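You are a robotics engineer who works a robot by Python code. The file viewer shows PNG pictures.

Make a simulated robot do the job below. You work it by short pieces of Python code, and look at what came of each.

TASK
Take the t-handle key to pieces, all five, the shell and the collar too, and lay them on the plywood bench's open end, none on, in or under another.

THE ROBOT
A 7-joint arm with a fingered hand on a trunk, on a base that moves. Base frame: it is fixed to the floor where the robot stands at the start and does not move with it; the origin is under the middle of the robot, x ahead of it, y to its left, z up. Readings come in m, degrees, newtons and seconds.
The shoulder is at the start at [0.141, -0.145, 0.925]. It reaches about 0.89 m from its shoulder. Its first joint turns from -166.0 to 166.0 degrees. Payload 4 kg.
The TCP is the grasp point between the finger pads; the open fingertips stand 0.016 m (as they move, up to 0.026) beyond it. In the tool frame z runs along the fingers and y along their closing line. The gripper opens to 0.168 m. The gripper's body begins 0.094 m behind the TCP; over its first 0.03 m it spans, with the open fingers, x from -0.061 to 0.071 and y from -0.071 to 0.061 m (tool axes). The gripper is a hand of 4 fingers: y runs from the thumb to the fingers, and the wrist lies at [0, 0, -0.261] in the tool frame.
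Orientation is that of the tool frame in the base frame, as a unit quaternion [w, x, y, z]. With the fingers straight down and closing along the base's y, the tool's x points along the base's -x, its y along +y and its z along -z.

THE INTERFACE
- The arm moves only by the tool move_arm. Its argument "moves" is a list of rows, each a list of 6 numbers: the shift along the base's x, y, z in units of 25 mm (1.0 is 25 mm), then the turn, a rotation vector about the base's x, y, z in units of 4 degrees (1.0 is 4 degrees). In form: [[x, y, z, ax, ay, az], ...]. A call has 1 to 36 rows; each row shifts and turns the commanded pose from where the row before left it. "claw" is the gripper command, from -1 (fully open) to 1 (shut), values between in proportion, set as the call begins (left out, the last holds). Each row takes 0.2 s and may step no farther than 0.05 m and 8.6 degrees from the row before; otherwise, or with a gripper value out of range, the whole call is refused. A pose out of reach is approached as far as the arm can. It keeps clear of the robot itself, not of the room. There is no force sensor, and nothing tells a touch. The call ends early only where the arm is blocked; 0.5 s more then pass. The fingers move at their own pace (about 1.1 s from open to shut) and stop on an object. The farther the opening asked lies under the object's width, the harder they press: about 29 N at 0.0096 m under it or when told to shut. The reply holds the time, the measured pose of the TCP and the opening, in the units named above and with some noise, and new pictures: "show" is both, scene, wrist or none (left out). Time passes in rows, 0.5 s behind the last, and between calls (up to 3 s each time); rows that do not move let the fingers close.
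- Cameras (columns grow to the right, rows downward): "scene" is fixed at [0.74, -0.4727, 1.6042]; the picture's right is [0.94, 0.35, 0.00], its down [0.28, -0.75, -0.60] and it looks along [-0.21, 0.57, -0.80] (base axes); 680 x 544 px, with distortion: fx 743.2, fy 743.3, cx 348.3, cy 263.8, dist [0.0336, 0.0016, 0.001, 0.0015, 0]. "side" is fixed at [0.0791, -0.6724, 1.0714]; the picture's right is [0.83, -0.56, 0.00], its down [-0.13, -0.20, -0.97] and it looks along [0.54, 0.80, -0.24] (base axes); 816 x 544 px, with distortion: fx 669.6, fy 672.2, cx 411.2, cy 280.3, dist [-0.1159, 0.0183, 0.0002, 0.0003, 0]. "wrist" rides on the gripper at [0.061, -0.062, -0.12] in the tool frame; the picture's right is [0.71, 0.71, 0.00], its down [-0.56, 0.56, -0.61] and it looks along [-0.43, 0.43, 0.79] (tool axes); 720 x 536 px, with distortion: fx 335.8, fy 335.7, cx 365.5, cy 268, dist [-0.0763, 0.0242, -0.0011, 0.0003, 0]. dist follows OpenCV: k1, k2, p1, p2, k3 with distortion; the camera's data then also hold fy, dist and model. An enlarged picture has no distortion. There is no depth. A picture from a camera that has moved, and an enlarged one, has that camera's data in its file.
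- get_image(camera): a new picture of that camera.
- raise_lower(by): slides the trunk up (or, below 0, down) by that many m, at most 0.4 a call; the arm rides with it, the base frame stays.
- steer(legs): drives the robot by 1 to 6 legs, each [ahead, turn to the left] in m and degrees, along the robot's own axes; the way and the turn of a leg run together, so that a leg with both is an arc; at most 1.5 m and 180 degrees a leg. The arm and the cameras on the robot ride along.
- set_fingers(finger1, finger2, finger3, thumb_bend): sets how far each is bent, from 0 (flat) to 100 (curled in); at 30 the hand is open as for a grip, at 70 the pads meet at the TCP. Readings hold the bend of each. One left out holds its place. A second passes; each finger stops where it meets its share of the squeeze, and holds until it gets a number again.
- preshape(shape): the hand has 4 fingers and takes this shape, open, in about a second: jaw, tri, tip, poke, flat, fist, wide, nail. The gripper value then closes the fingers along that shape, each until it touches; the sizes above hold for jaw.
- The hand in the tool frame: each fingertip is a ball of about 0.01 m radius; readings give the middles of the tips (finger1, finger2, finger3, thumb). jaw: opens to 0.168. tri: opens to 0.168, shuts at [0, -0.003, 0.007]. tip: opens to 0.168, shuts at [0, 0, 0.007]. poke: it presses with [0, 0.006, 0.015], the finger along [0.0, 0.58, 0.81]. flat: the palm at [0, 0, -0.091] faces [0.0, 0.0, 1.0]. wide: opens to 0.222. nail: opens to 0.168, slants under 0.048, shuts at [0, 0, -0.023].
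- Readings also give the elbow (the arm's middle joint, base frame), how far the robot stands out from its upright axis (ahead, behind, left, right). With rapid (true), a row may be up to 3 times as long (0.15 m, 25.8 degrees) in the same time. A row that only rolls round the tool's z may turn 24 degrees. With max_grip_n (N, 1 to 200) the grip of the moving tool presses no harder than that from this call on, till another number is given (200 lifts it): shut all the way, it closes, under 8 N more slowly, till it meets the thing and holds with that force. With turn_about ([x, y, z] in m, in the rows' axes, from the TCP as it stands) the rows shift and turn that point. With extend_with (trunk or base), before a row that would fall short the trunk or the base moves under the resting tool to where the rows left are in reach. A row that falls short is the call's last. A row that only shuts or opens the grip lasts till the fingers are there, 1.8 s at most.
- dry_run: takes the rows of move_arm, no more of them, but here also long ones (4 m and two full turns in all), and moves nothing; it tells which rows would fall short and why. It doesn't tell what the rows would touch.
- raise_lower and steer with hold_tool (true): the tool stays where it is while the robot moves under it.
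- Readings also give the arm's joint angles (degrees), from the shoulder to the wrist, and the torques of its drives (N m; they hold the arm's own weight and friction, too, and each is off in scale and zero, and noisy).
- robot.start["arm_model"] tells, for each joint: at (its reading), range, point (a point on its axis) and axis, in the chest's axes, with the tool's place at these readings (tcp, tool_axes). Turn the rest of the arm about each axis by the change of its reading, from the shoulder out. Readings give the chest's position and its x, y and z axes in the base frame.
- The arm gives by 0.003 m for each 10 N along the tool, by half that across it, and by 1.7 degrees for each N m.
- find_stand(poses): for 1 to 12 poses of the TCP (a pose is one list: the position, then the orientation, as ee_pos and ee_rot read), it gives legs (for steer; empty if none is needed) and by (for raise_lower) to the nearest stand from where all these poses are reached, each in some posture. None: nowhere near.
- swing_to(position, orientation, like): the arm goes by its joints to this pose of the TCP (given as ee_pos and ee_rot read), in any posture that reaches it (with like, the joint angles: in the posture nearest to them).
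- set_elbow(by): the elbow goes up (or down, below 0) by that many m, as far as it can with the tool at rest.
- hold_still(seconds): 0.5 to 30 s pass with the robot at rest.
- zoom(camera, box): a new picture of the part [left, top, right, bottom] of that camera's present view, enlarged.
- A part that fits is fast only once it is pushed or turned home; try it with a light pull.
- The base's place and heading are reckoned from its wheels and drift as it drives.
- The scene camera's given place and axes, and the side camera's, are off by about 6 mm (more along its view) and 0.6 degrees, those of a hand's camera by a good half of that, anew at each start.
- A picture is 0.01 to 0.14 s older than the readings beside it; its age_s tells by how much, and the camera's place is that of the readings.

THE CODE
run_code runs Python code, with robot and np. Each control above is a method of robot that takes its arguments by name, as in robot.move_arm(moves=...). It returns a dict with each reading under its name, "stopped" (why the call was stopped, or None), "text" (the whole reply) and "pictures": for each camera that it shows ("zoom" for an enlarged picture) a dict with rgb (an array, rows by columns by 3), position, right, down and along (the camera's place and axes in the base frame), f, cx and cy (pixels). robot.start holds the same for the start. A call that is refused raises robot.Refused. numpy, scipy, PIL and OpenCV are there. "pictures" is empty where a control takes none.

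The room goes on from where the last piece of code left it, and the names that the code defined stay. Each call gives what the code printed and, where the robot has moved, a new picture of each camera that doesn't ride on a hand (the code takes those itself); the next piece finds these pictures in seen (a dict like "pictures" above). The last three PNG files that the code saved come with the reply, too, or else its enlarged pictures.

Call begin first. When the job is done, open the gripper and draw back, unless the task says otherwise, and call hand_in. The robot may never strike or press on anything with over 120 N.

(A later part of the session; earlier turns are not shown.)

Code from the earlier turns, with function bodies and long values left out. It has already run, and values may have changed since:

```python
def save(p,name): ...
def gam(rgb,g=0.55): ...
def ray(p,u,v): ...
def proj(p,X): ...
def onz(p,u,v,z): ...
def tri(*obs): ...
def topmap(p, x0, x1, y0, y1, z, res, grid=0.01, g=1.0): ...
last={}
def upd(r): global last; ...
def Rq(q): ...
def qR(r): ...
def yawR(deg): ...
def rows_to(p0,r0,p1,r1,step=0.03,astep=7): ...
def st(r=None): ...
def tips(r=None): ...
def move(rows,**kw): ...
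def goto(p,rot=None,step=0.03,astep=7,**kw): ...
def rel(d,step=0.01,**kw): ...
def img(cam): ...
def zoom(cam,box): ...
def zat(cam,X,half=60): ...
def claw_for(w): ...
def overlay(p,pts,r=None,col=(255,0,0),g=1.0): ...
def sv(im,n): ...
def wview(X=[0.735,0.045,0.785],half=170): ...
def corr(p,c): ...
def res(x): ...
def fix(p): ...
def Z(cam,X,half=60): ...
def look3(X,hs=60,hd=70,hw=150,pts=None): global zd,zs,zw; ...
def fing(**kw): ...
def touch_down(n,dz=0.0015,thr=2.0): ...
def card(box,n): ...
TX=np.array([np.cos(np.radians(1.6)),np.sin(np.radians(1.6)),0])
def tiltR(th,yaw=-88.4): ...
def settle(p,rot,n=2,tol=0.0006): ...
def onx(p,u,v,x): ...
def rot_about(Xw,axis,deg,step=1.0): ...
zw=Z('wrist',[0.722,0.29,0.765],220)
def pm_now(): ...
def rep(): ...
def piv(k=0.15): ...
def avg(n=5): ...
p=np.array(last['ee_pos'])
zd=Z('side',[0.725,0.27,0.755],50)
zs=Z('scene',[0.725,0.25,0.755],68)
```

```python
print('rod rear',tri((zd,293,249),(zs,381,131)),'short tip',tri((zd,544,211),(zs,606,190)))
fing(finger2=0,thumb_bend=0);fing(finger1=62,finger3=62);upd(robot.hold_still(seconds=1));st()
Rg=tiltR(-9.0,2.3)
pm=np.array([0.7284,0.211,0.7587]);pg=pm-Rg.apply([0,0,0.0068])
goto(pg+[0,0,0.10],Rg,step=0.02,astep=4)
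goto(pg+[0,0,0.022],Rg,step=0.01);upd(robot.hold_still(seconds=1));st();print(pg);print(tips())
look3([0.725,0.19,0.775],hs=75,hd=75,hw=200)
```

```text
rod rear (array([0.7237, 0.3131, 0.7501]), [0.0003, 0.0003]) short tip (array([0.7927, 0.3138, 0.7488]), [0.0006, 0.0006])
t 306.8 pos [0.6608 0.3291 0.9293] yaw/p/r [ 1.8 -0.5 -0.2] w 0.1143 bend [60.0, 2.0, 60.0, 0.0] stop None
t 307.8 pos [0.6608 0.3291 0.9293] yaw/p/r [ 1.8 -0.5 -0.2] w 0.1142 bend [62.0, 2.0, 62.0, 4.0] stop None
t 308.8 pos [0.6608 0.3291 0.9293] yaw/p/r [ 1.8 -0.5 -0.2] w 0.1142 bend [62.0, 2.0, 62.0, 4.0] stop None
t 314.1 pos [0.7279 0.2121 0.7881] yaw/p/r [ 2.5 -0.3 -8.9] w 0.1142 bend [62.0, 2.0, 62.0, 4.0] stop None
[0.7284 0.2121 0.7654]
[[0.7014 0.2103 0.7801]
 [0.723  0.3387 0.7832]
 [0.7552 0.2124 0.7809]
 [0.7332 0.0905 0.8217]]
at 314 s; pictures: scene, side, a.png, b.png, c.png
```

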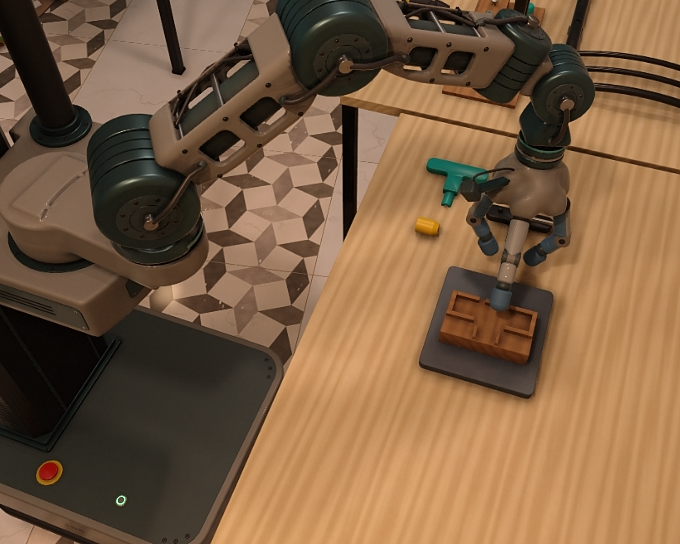

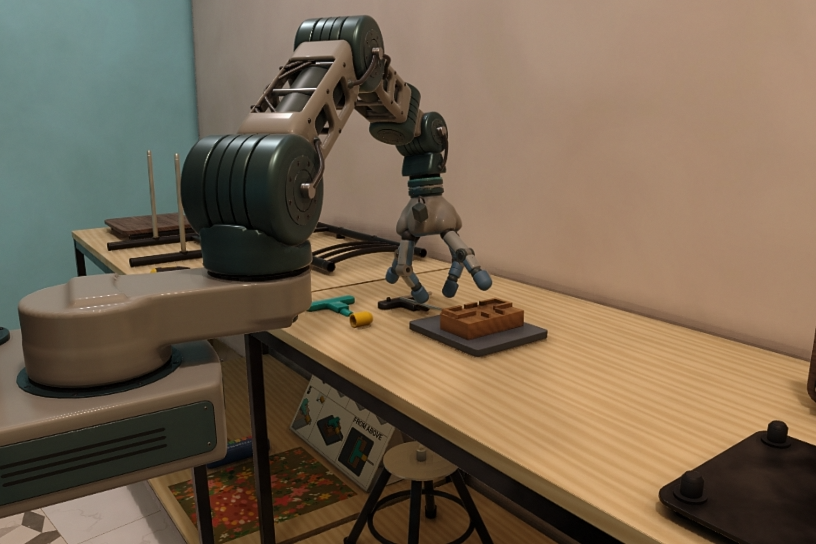

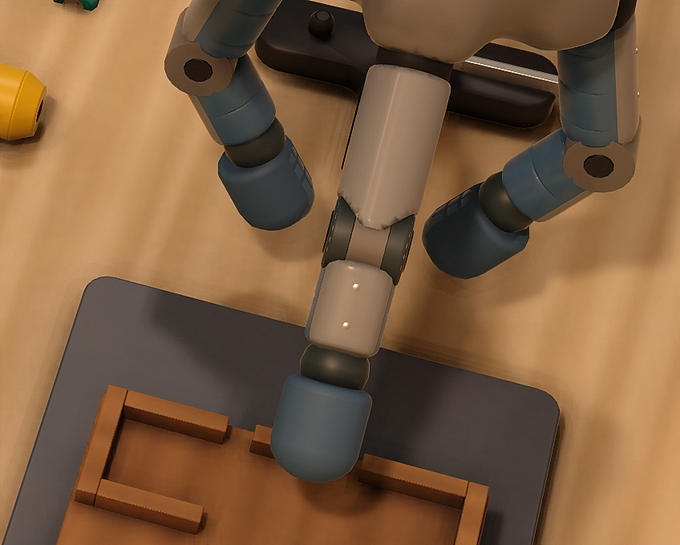

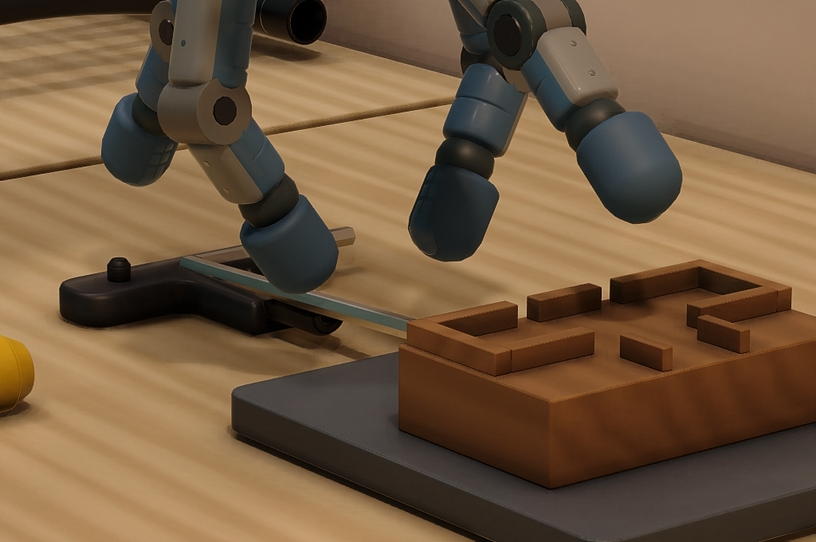

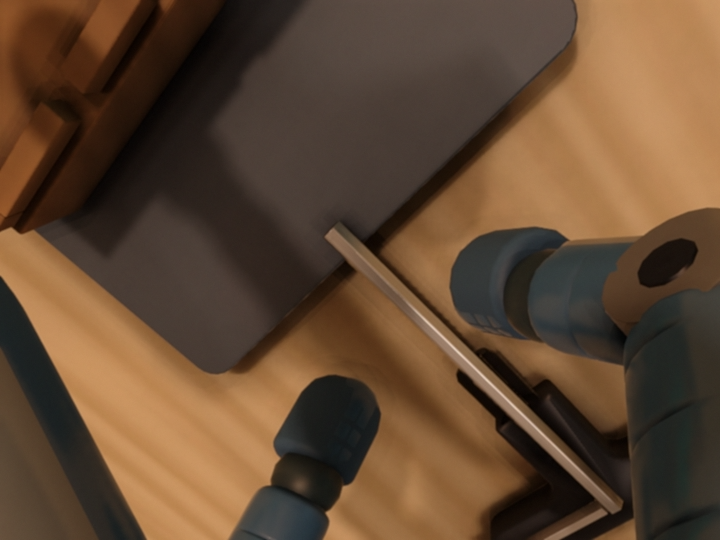

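```python
print(onx(zd,370,313,0.7288),onx(zd,400,321,0.7293),onx(zd,220,272,0.725))
print(onz(zw,333,229,0.7575),onz(zw,430,330,0.756),onz(zw,616,507,0.751))
p=np.array(last['ee_pos'])
rel([0.0003,0.0,0.7642-p[2]],step=0.003,max_grip_n=15);upd(robot.hold_still(seconds=1));st();print(tips());print(last['joint torques'])
fing(finger1=66,finger3=66)
look3([0.725,0.21,0.76],hs=60,hd=55,hw=150)
```

```text
[0.7288 0.2142 0.7549] [0.7293 0.199  0.7559] [0.725  0.2939 0.7505]
[0.7314 0.1747 0.7575] [0.7313 0.216  0.756 ] [0.727  0.3146 0.751 ]
t 317.1 pos [0.7286 0.2121 0.7646] yaw/p/r [ 2.5 -0.3 -8.9] w 0.1142 bend [62.0, 2.0, 62.0, 4.0] stop None
[[0.7021 0.2103 0.7566]
 [0.7237 0.3387 0.7597]
 [0.7559 0.2124 0.7574]
 [0.7339 0.0905 0.7982]]
[0.22, -0.08, -20.33, -7.51, 0.26, 0.08, 0.0]
t 318.1 pos [0.7286 0.2121 0.7645] yaw/p/r [ 2.5 -0.3 -8.9] w 0.1127 bend [66.0, 2.0, 66.0, 4.0] stop None
at 318 s; pictures: scene, side, a.png, b.png, c.png
```

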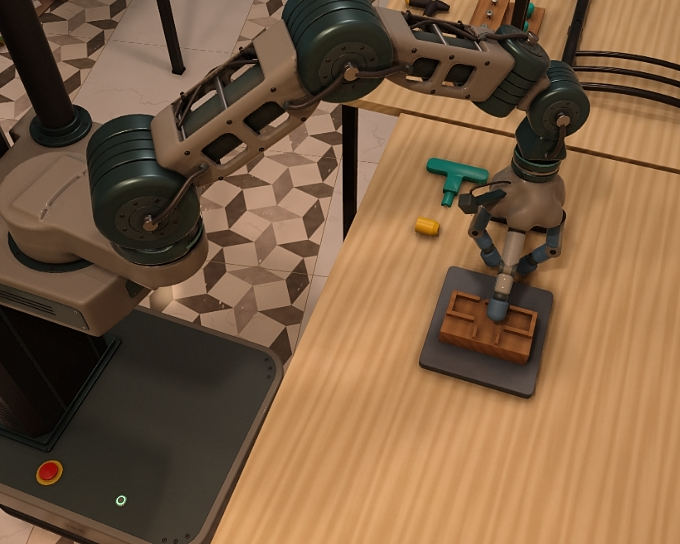

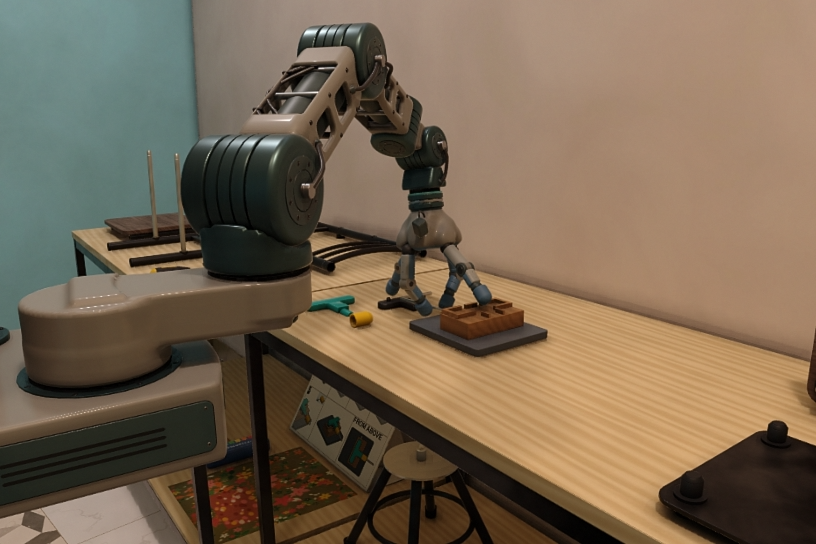

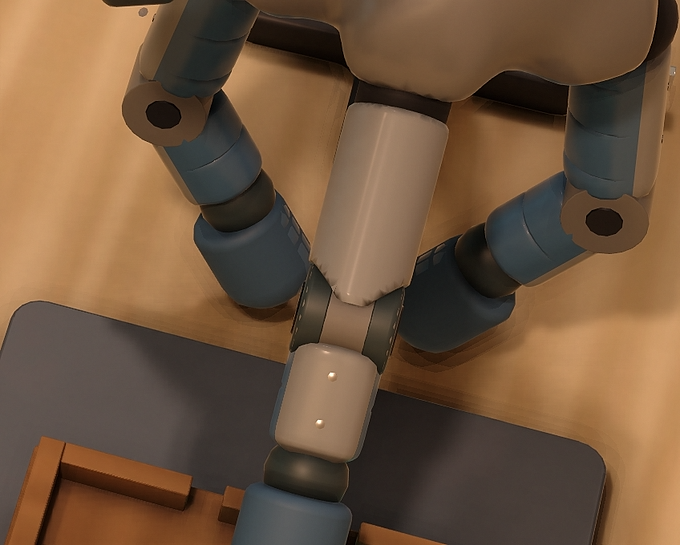

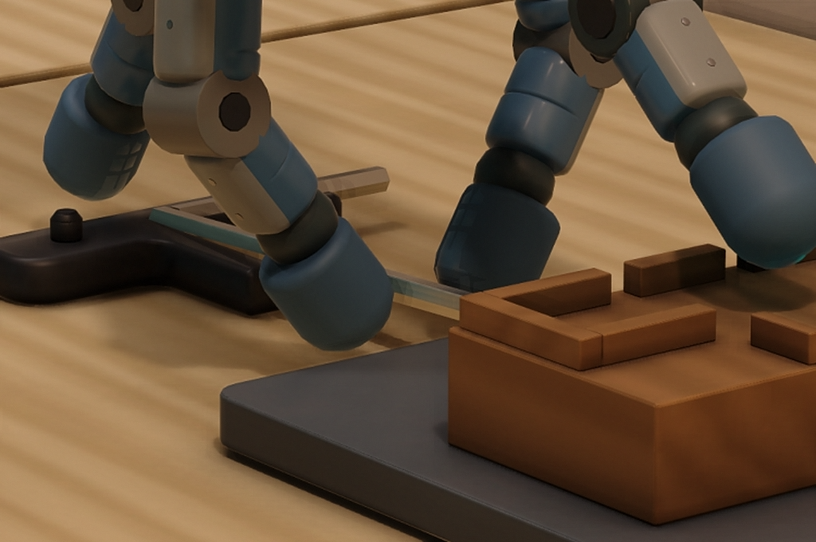

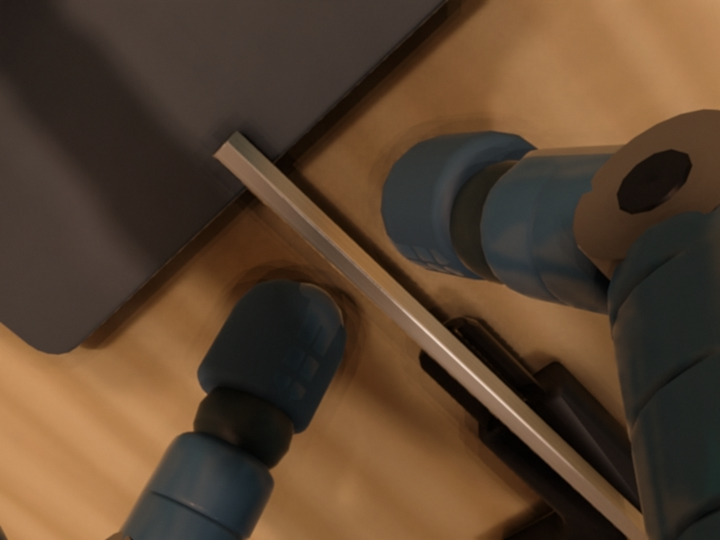

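```python
rel([0,0.004,0.0003],step=0.002);upd(robot.hold_still(seconds=0.5));st()
fing(finger1=68,finger3=68)
fing(finger1=80,finger3=80);upd(robot.hold_still(seconds=0.5));rep()
save(Z('side',[0.725,0.24,0.76],60),'a.png')
rel([0,0,0.012],step=0.002);upd(robot.hold_still(seconds=0.5));rep()
save(Z('side',[0.725,0.24,0.76],60),'b.png');save(Z('wrist',[0.725,0.24,0.76],200),'c.png')
```

```text
t 319.4 pos [0.7289 0.217  0.7634] yaw/p/r [ 2.5 -0.3 -8.9] w 0.1127 bend [66.0, 2.0, 66.0, 4.0] stop None
t 320.3 pos [0.7289 0.2169 0.7634] yaw/p/r [ 2.5 -0.3 -8.9] w 0.1121 bend [68.0, 2.0, 68.0, 4.0] stop None
t 321.3 pos [0.7289 0.2169 0.7634] yaw/p/r [ 2.5 -0.3 -8.9] w 0.1114 bend [70.0, 2.0, 70.0, 4.0] stop None
[0.7289 0.2169 0.7635] -8.9 [70.0, 2.0, 70.0, 4.0] [0.03, -0.12, -20.63, -7.53, 0.25, 0.08] z [0.7588 0.7582 0.7971] x [0.7188 0.739 ] ythumb 0.0953
[0.728  0.2163 0.7775] -8.9 [72.0, 2.0, 72.0, 4.0] [0.22, -0.1, -20.16, -7.64, 0.25, 0.07] z [0.7746 0.7746 0.8111] x [0.7223 0.7344] ythumb 0.0947
at 324 s; pictures: scene, side, a.png, b.png, c.png
```

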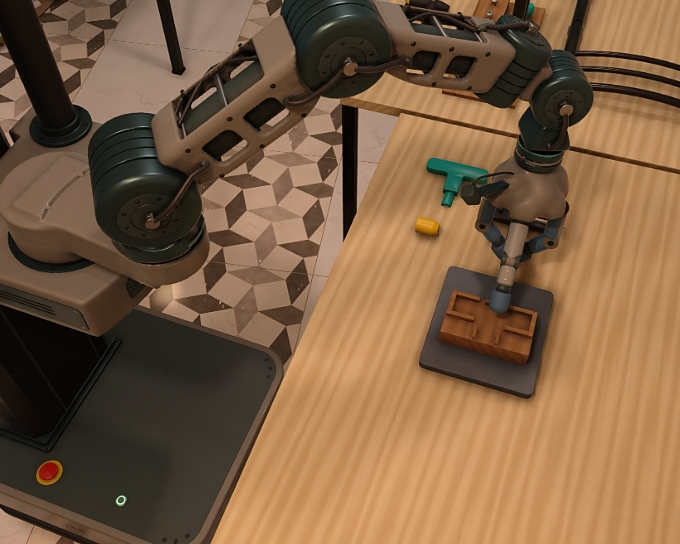

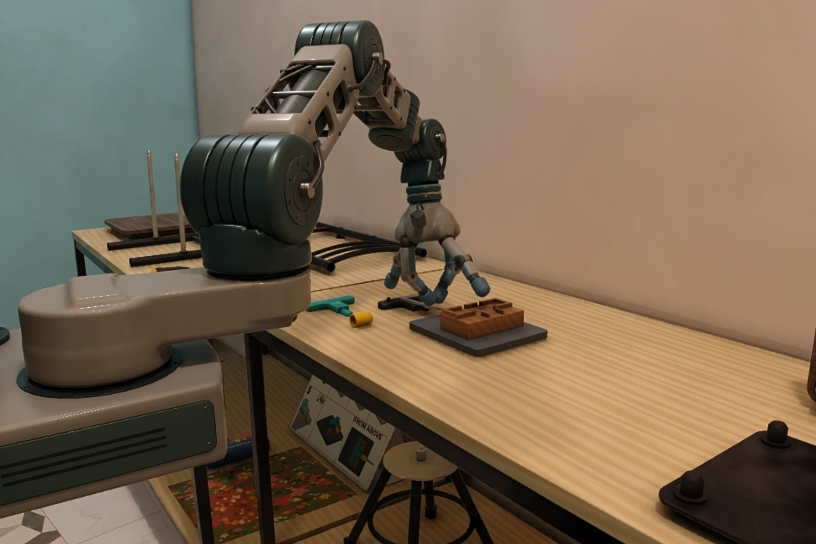

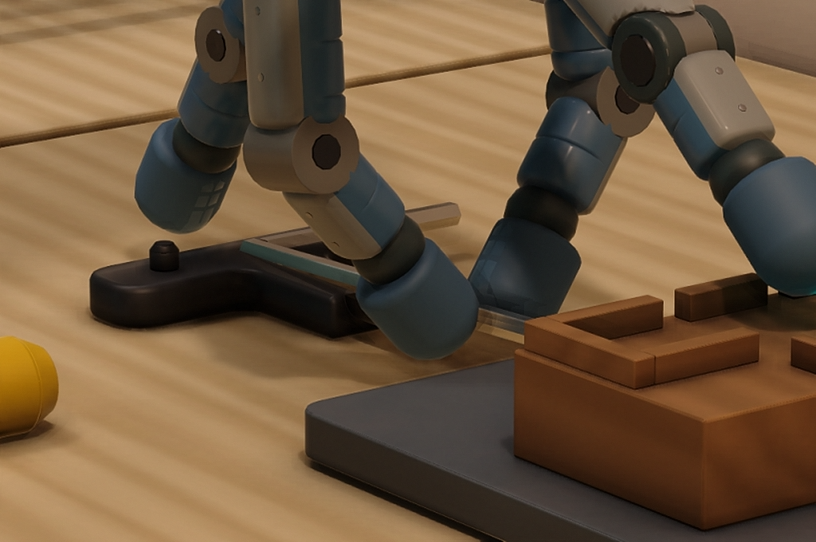

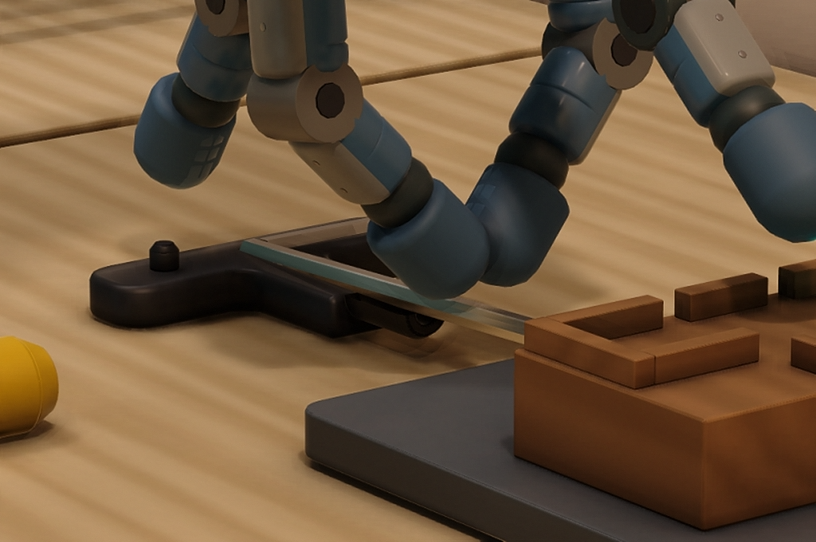

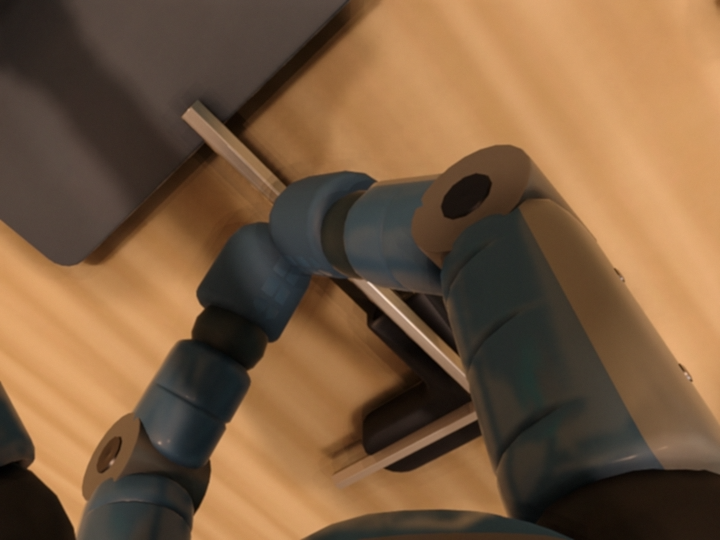

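```python
fing(finger1=65,finger3=65)
p=np.array(last['ee_pos'])
rel([0.0005,-0.002,0.763-p[2]],step=0.003);upd(robot.hold_still(seconds=0.5));rep()
J0=last['joint torques'][2]
for i in range(4):
    rel([0,0,-0.0012],step=0.0012);upd(robot.hold_still(seconds=0.5));rep()
    if last['joint torques'][2]-J0>1.0 or last['ee_pos'][2]<0.7592: break
print(tips())
look3([0.725,0.21,0.76],hs=60,hd=60,hw=150)
```

```text
t 324.7 pos [0.728  0.2163 0.7775] yaw/p/r [ 2.5 -0.3 -8.9] w 0.1129 bend [66.0, 2.0, 66.0, 4.0] stop None
[0.7287 0.2146 0.7633] -8.9 [65.0, 2.0, 65.0, 4.0] [0.21, -0.09, -20.54, -7.49, 0.26, 0.09] z [0.7565 0.7573 0.7969] x [0.7089 0.7491] ythumb 0.093
[0.7299 0.2145 0.7613] -8.9 [65.0, 2.0, 65.0, 4.0] [0.31, -0.1, -20.46, -7.51, 0.26, 0.09] z [0.7545 0.7553 0.7949] x [0.7101 0.7503] ythumb 0.0929
[0.7284 0.2158 0.7594] -8.9 [65.0, 2.0, 65.0, 4.0] [0.25, -0.1, -20.49, -7.51, 0.26, 0.09] z [0.7526 0.7534 0.793 ] x [0.7086 0.7488] ythumb 0.0942
[0.73   0.2138 0.7582] -8.8 [65.0, 2.0, 65.0, 4.0] [0.21, -0.21, -20.06, -7.14, 0.22, 0.05] z [0.7521 0.7522 0.7916] x [0.71   0.7504] ythumb 0.0921
[[0.71   0.2125 0.7521]
 [0.7251 0.3404 0.7536]
 [0.7504 0.214  0.7522]
 [0.7353 0.0921 0.7916]]
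at 329 s; pictures: scene, side, a.png, b.png, c.png
```

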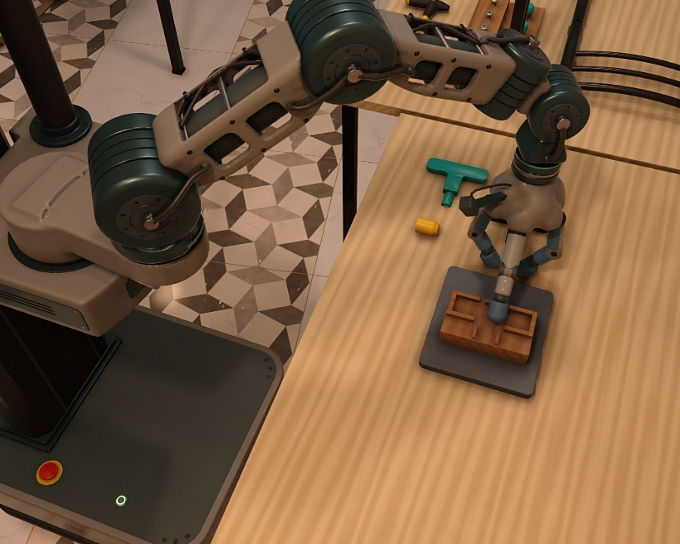

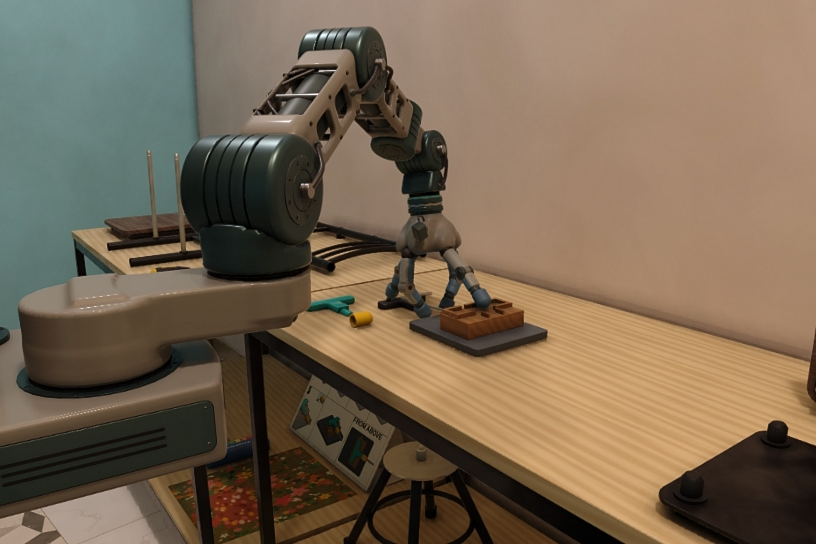

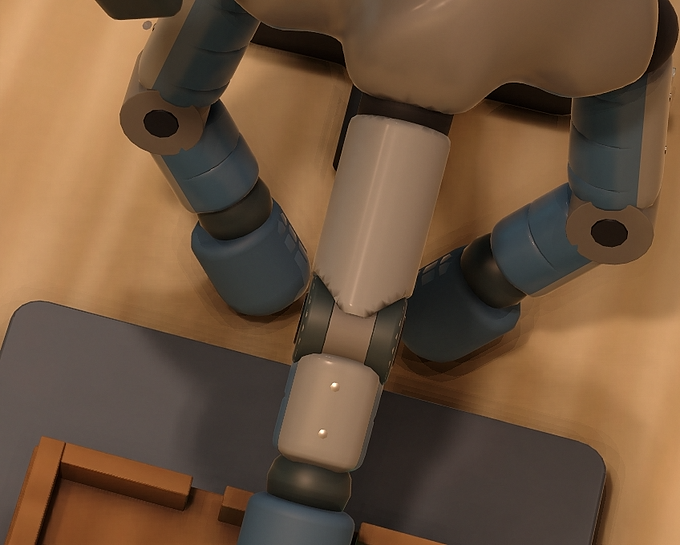

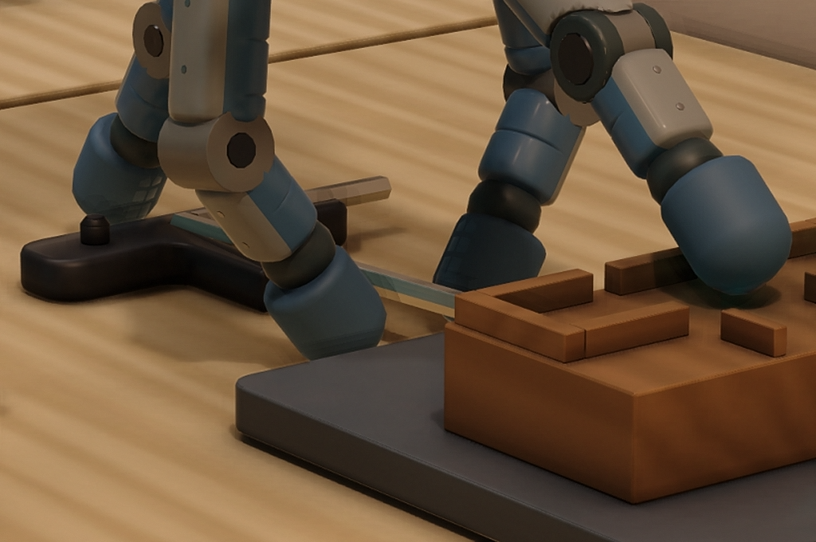

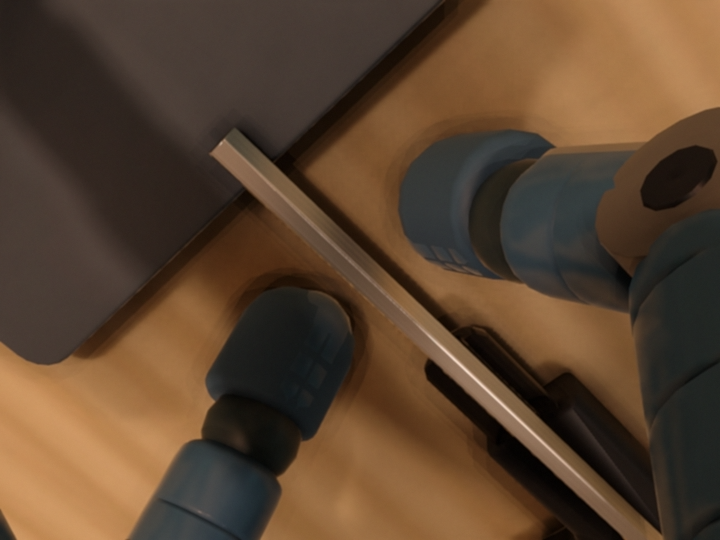

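```python
fing(finger1=68,finger3=68)
fing(finger1=80,finger3=80);upd(robot.hold_still(seconds=0.5));rep()
save(Z('side',[0.725,0.24,0.76],60),'a.png')
rel([0,0,0.010],step=0.002);upd(robot.hold_still(seconds=0.5));rep()
save(Z('side',[0.725,0.24,0.76],60),'b.png');save(Z('wrist',[0.725,0.24,0.76],200),'c.png')
```

```text
t 330.5 pos [0.7299 0.2138 0.7581] yaw/p/r [ 2.5 -0.2 -8.8] w 0.112 bend [69.0, 2.0, 69.0, 4.0] stop None
t 331.8 pos [0.73   0.2138 0.7579] yaw/p/r [ 2.5 -0.3 -8.9] w 0.1112 bend [71.0, 2.0, 73.0, 4.0] stop None
[0.73   0.2138 0.7579] -8.9 [71.0, 2.0, 74.0, 4.0] [0.17, -0.14, -20.63, -7.52, 0.25, 0.11] z [0.7542 0.7571 0.7915] x [0.7223 0.7328] ythumb 0.0922
[0.7291 0.2142 0.7698] -8.8 [71.0, 2.0, 74.0, 4.0] [-0.1, 0.0, -20.52, -7.81, 0.32, 0.12] z [0.7661 0.769  0.8032] x [0.7214 0.7319] ythumb 0.0925
at 334 s; pictures: scene, side, a.png, b.png, c.png
```

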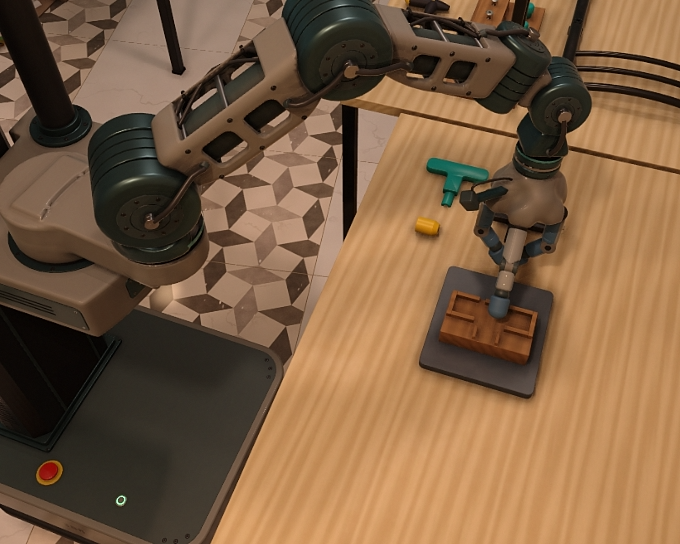

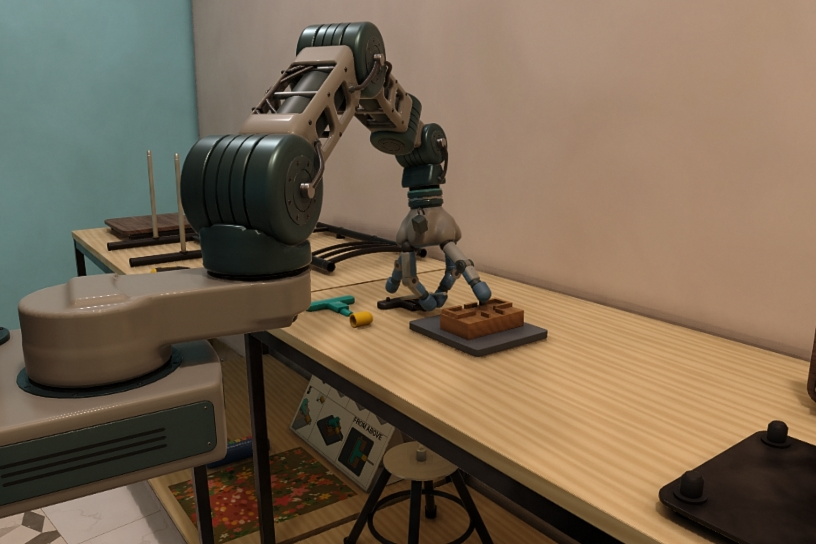

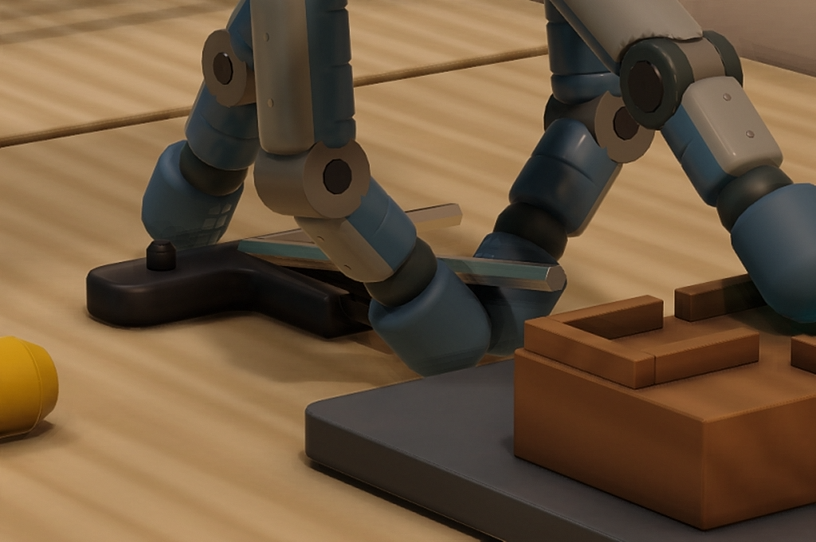

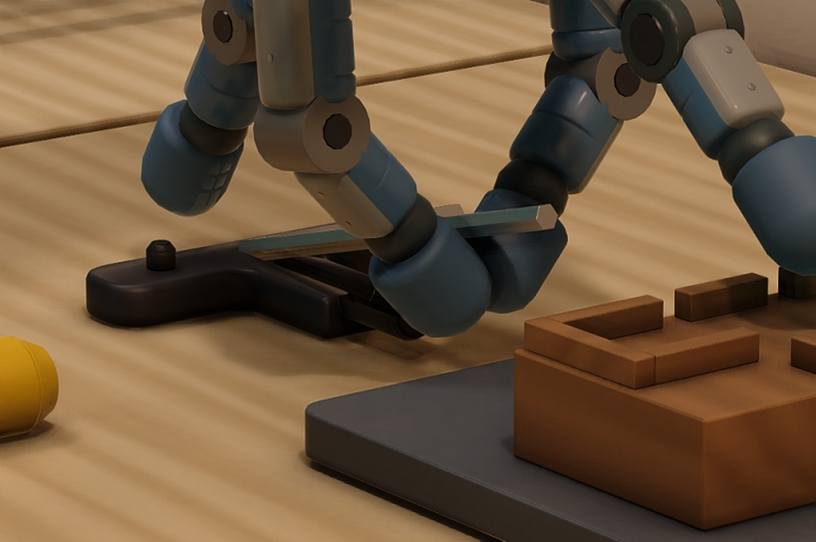

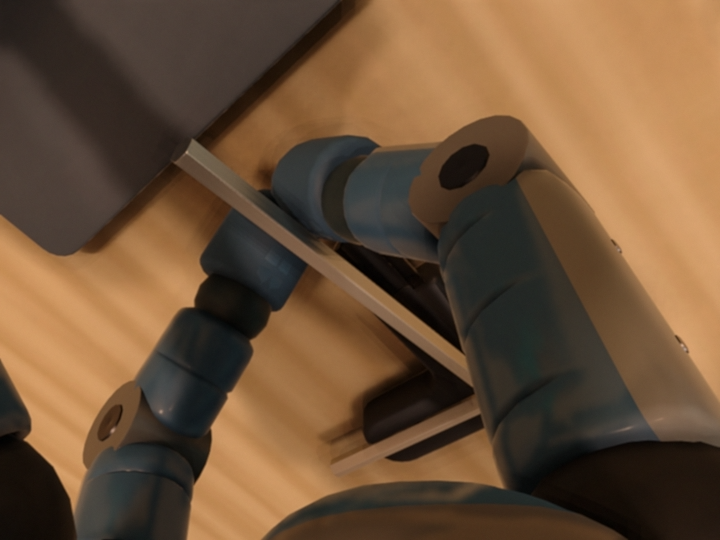

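```python
rel([0,0,-0.0105],step=0.002);upd(robot.hold_still(seconds=0.5));rep()
for b in (70.5,69.7,69,68):
    fing(finger1=b,finger3=b);print(tips()[[0,2]].tolist())
zd=Z('side',[0.728,0.215,0.757],35);sv(gam(zd['rgb'],0.7),'a.png')
zw=Z('wrist',[0.728,0.22,0.757],120);sv(gam(zw['rgb'],0.7),'b.png')
sv(gam(Z('side',[0.725,0.24,0.76],60)['rgb'],0.7),'c.png')
```

```text
[0.7285 0.2148 0.7596] -8.9 [71.0, 2.0, 74.0, 4.0] [0.27, -0.07, -20.62, -7.51, 0.29, 0.1] z [0.7559 0.7588 0.7932] x [0.7208 0.7313] ythumb 0.0932
t 337.0 pos [0.7285 0.2147 0.7597] yaw/p/r [ 2.5 -0.3 -8.9] w 0.1119 bend [70.0, 2.0, 70.0, 4.0] stop None
[[0.7184335304194176, 0.21346933692325837, 0.7521447595289923], [0.736905292341027, 0.2145785669882808, 0.7539950622540172]]
t 337.9 pos [0.7285 0.2148 0.7597] yaw/p/r [ 2.5 -0.3 -8.9] w 0.112 bend [69.0, 2.0, 69.0, 4.0] stop None
[[0.7170523623345707, 0.21311299029161143, 0.7522089660176419], [0.7413888514438655, 0.212805983541513, 0.7517834725528645]]
t 338.8 pos [0.7285 0.2148 0.7597] yaw/p/r [ 2.5 -0.3 -8.9] w 0.112 bend [69.0, 2.0, 69.0, 4.0] stop None
[[0.7170523623345707, 0.21311299029161143, 0.7522089660176419], [0.7413888514438655, 0.212805983541513, 0.7517834725528645]]
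t 339.7 pos [0.7285 0.2148 0.7598] yaw/p/r [ 2.5 -0.3 -8.9] w 0.1122 bend [68.0, 2.0, 68.0, 4.0] stop None
[[0.7140476482593061, 0.21317292065186322, 0.7528904311308064], [0.7438018265442574, 0.2148632868202179, 0.752686625330559]]
at 340 s; pictures: scene, side, a.png, b.png, c.png
```

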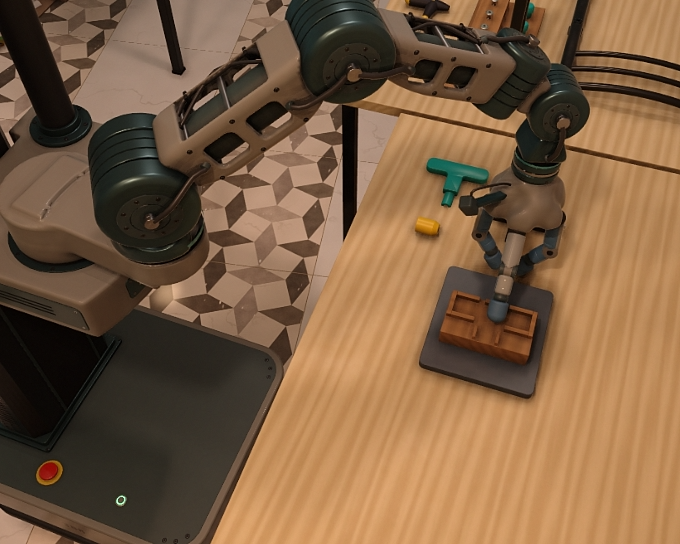

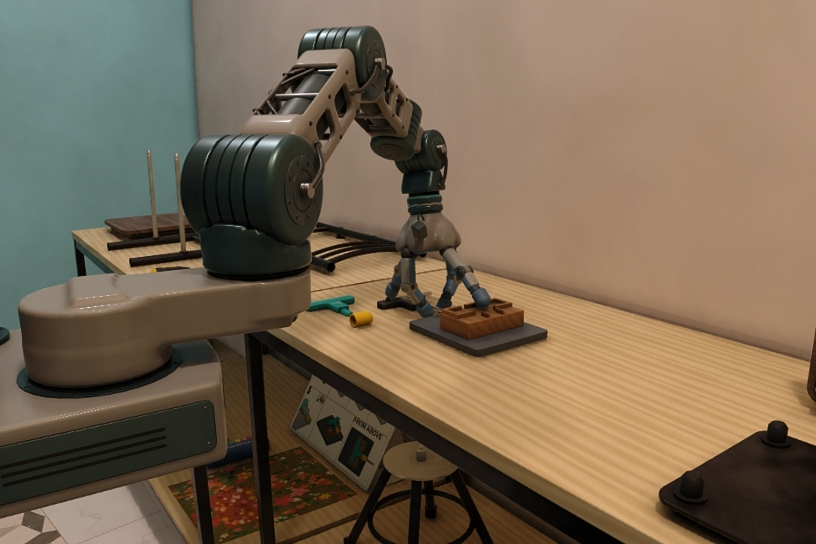

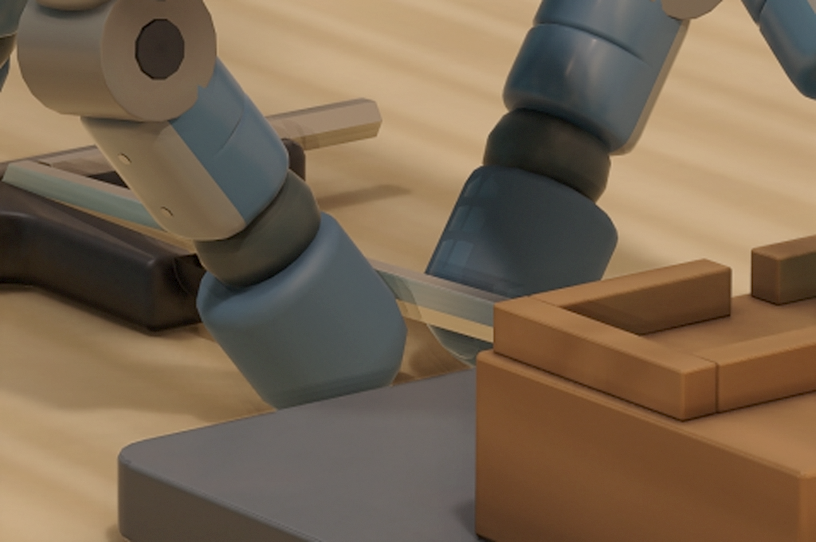

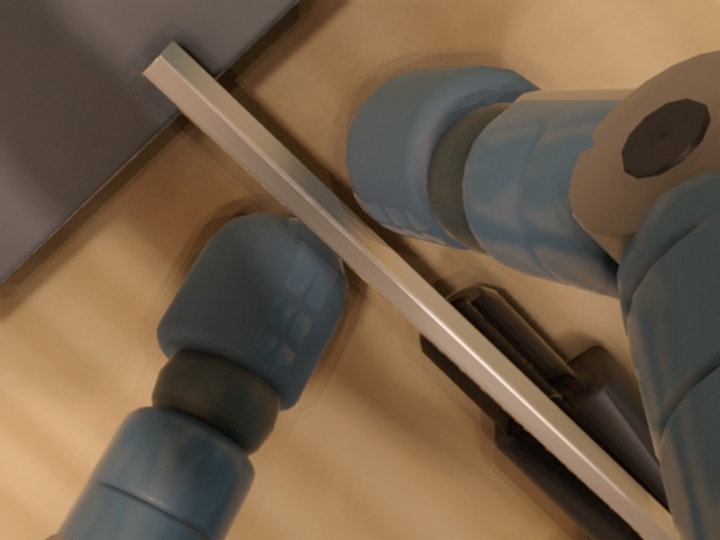

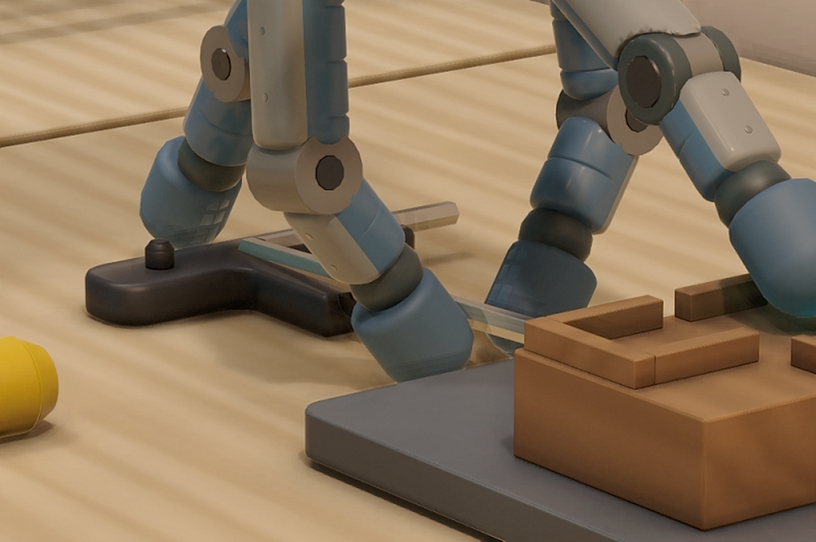

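```python
rel([0.0003,0.001,0.0012],step=0.001,max_grip_n=10);upd(robot.hold_still(seconds=0.5));rep()
fing(finger1=69,finger3=69);rep()
fing(finger1=70.3,finger3=70.3);upd(robot.hold_still(seconds=0.5));rep()
sv(gam(Z('side',[0.725,0.24,0.76],60)['rgb'],0.7),'a.png')
rel([0,0,0.008],step=0.002);upd(robot.hold_still(seconds=0.5));rep()
sv(gam(Z('side',[0.725,0.24,0.76],60)['rgb'],0.7),'b.png');save(Z('wrist',[0.725,0.24,0.76],200),'c.png')
```

```text
[0.7294 0.2161 0.7594] -8.9 [68.0, 2.0, 68.0, 4.0] [0.17, -0.08, -20.56, -7.51, 0.27, 0.09] z [0.7525 0.7523 0.793 ] x [0.7149 0.7447] ythumb 0.0945
t 342.1 pos [0.7294 0.2162 0.7594] yaw/p/r [ 2.5 -0.3 -8.9] w 0.1119 bend [69.0, 2.0, 69.0, 4.0] stop None
[0.7294 0.2162 0.7594] -8.9 [69.0, 2.0, 69.0, 4.0] [0.21, -0.09, -20.76, -7.64, 0.27, 0.08] z [0.7525 0.7521 0.793 ] x [0.7174 0.7416] ythumb 0.0946
t 343.1 pos [0.7294 0.2162 0.7594] yaw/p/r [ 2.5 -0.3 -8.9] w 0.1118 bend [69.0, 2.0, 69.0, 4.0] stop None
[0.7294 0.2162 0.7593] -8.9 [69.0, 2.0, 69.0, 4.0] [0.25, -0.09, -20.68, -7.62, 0.27, 0.1] z [0.7528 0.7511 0.7929] x [0.7197 0.7402] ythumb 0.0946
[0.7302 0.2155 0.7674] -8.9 [69.0, 1.0, 70.0, 4.0] [0.24, -0.05, -20.45, -7.65, 0.27, 0.09] z [0.7609 0.7611 0.801 ] x [0.7205 0.7406] ythumb 0.0939
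at 345 s; pictures: scene, side, a.png, b.png, c.png
```

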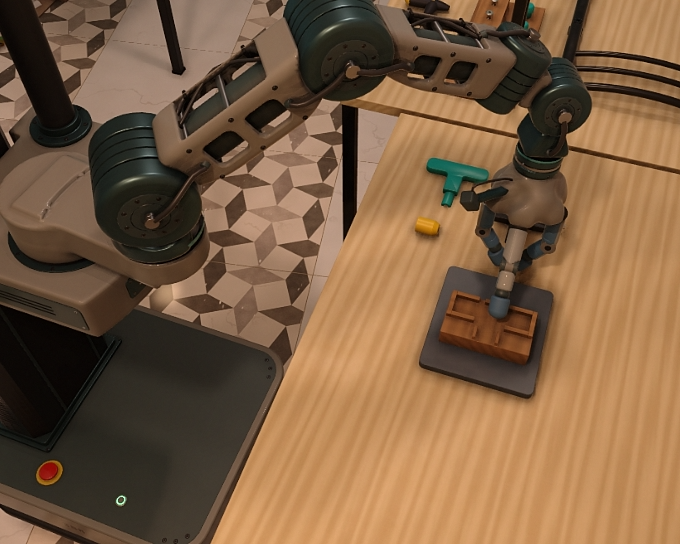

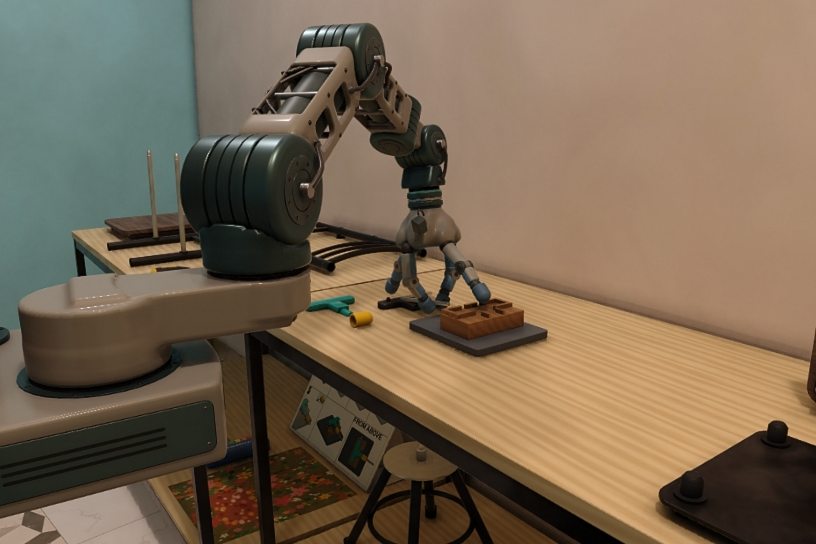

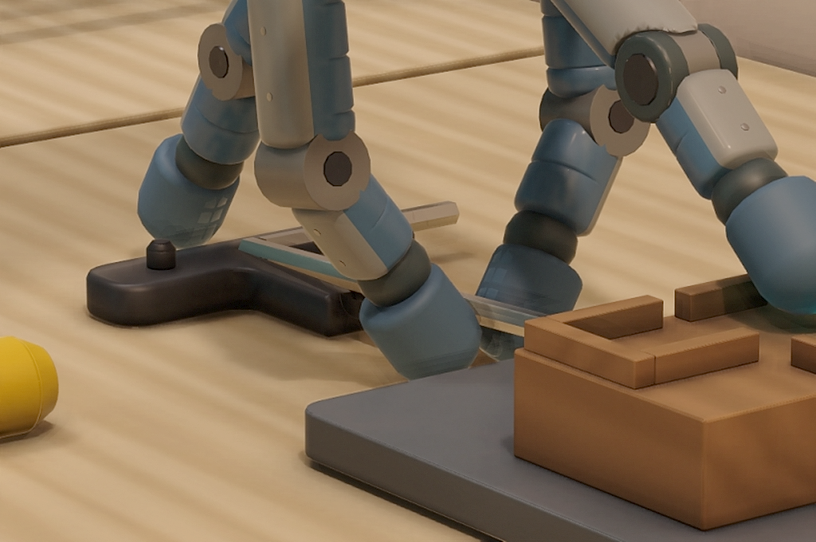

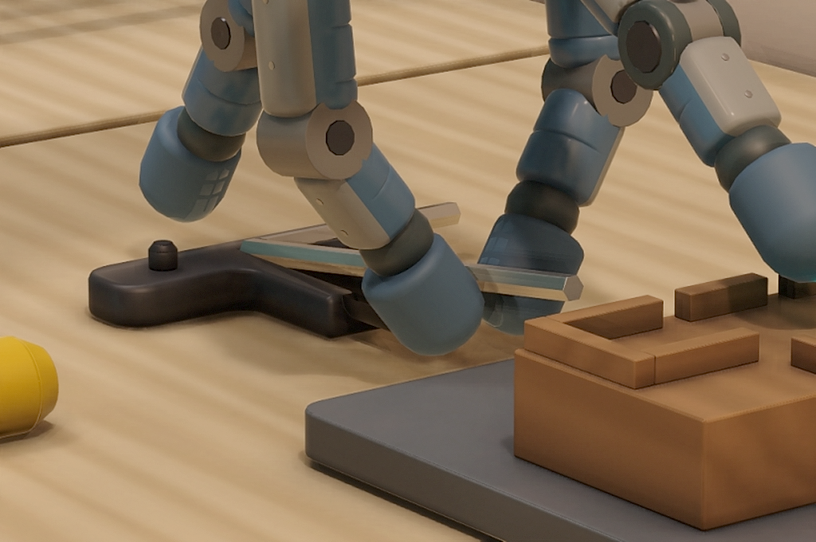

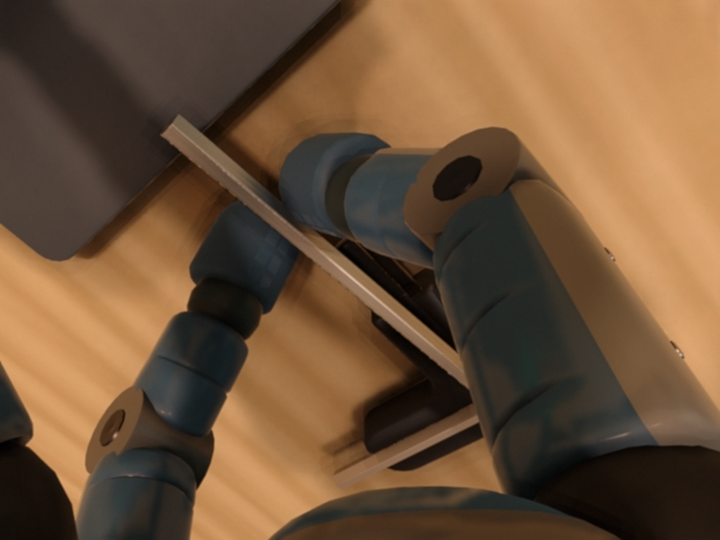

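```python
zd=Z('side',[0.725,0.24,0.76],60)
a_=onx(zd,572,288,0.7315);b_=onx(zd,247,247,0.7245);print(a_,b_)
k=(0.2145-a_[1])/(b_[1]-a_[1]);print('rod at pinch',a_+k*(b_-a_));print(tips())
zd=Z('side',[0.73,0.21,0.763],30);sv(overlay(zd,np.r_[tips()[[0,2]],[a_+k*(b_-a_)]],g=0.6),'a.png')
zw=Z('wrist',[0.73,0.214,0.763],80);sv(overlay(zw,np.r_[tips()[[0,2]],[a_+k*(b_-a_)]],g=0.6),'b.png')
```

```text
[0.7315 0.1791 0.7686] [0.7245 0.3145 0.7492]
rod at pinch [0.7297 0.2145 0.7635]
[[0.7205 0.2139 0.7609]
 [0.7253 0.3421 0.7625]
 [0.7406 0.2151 0.7611]
 [0.7355 0.0939 0.801 ]]
at 345 s; pictures: a.png, b.png
```

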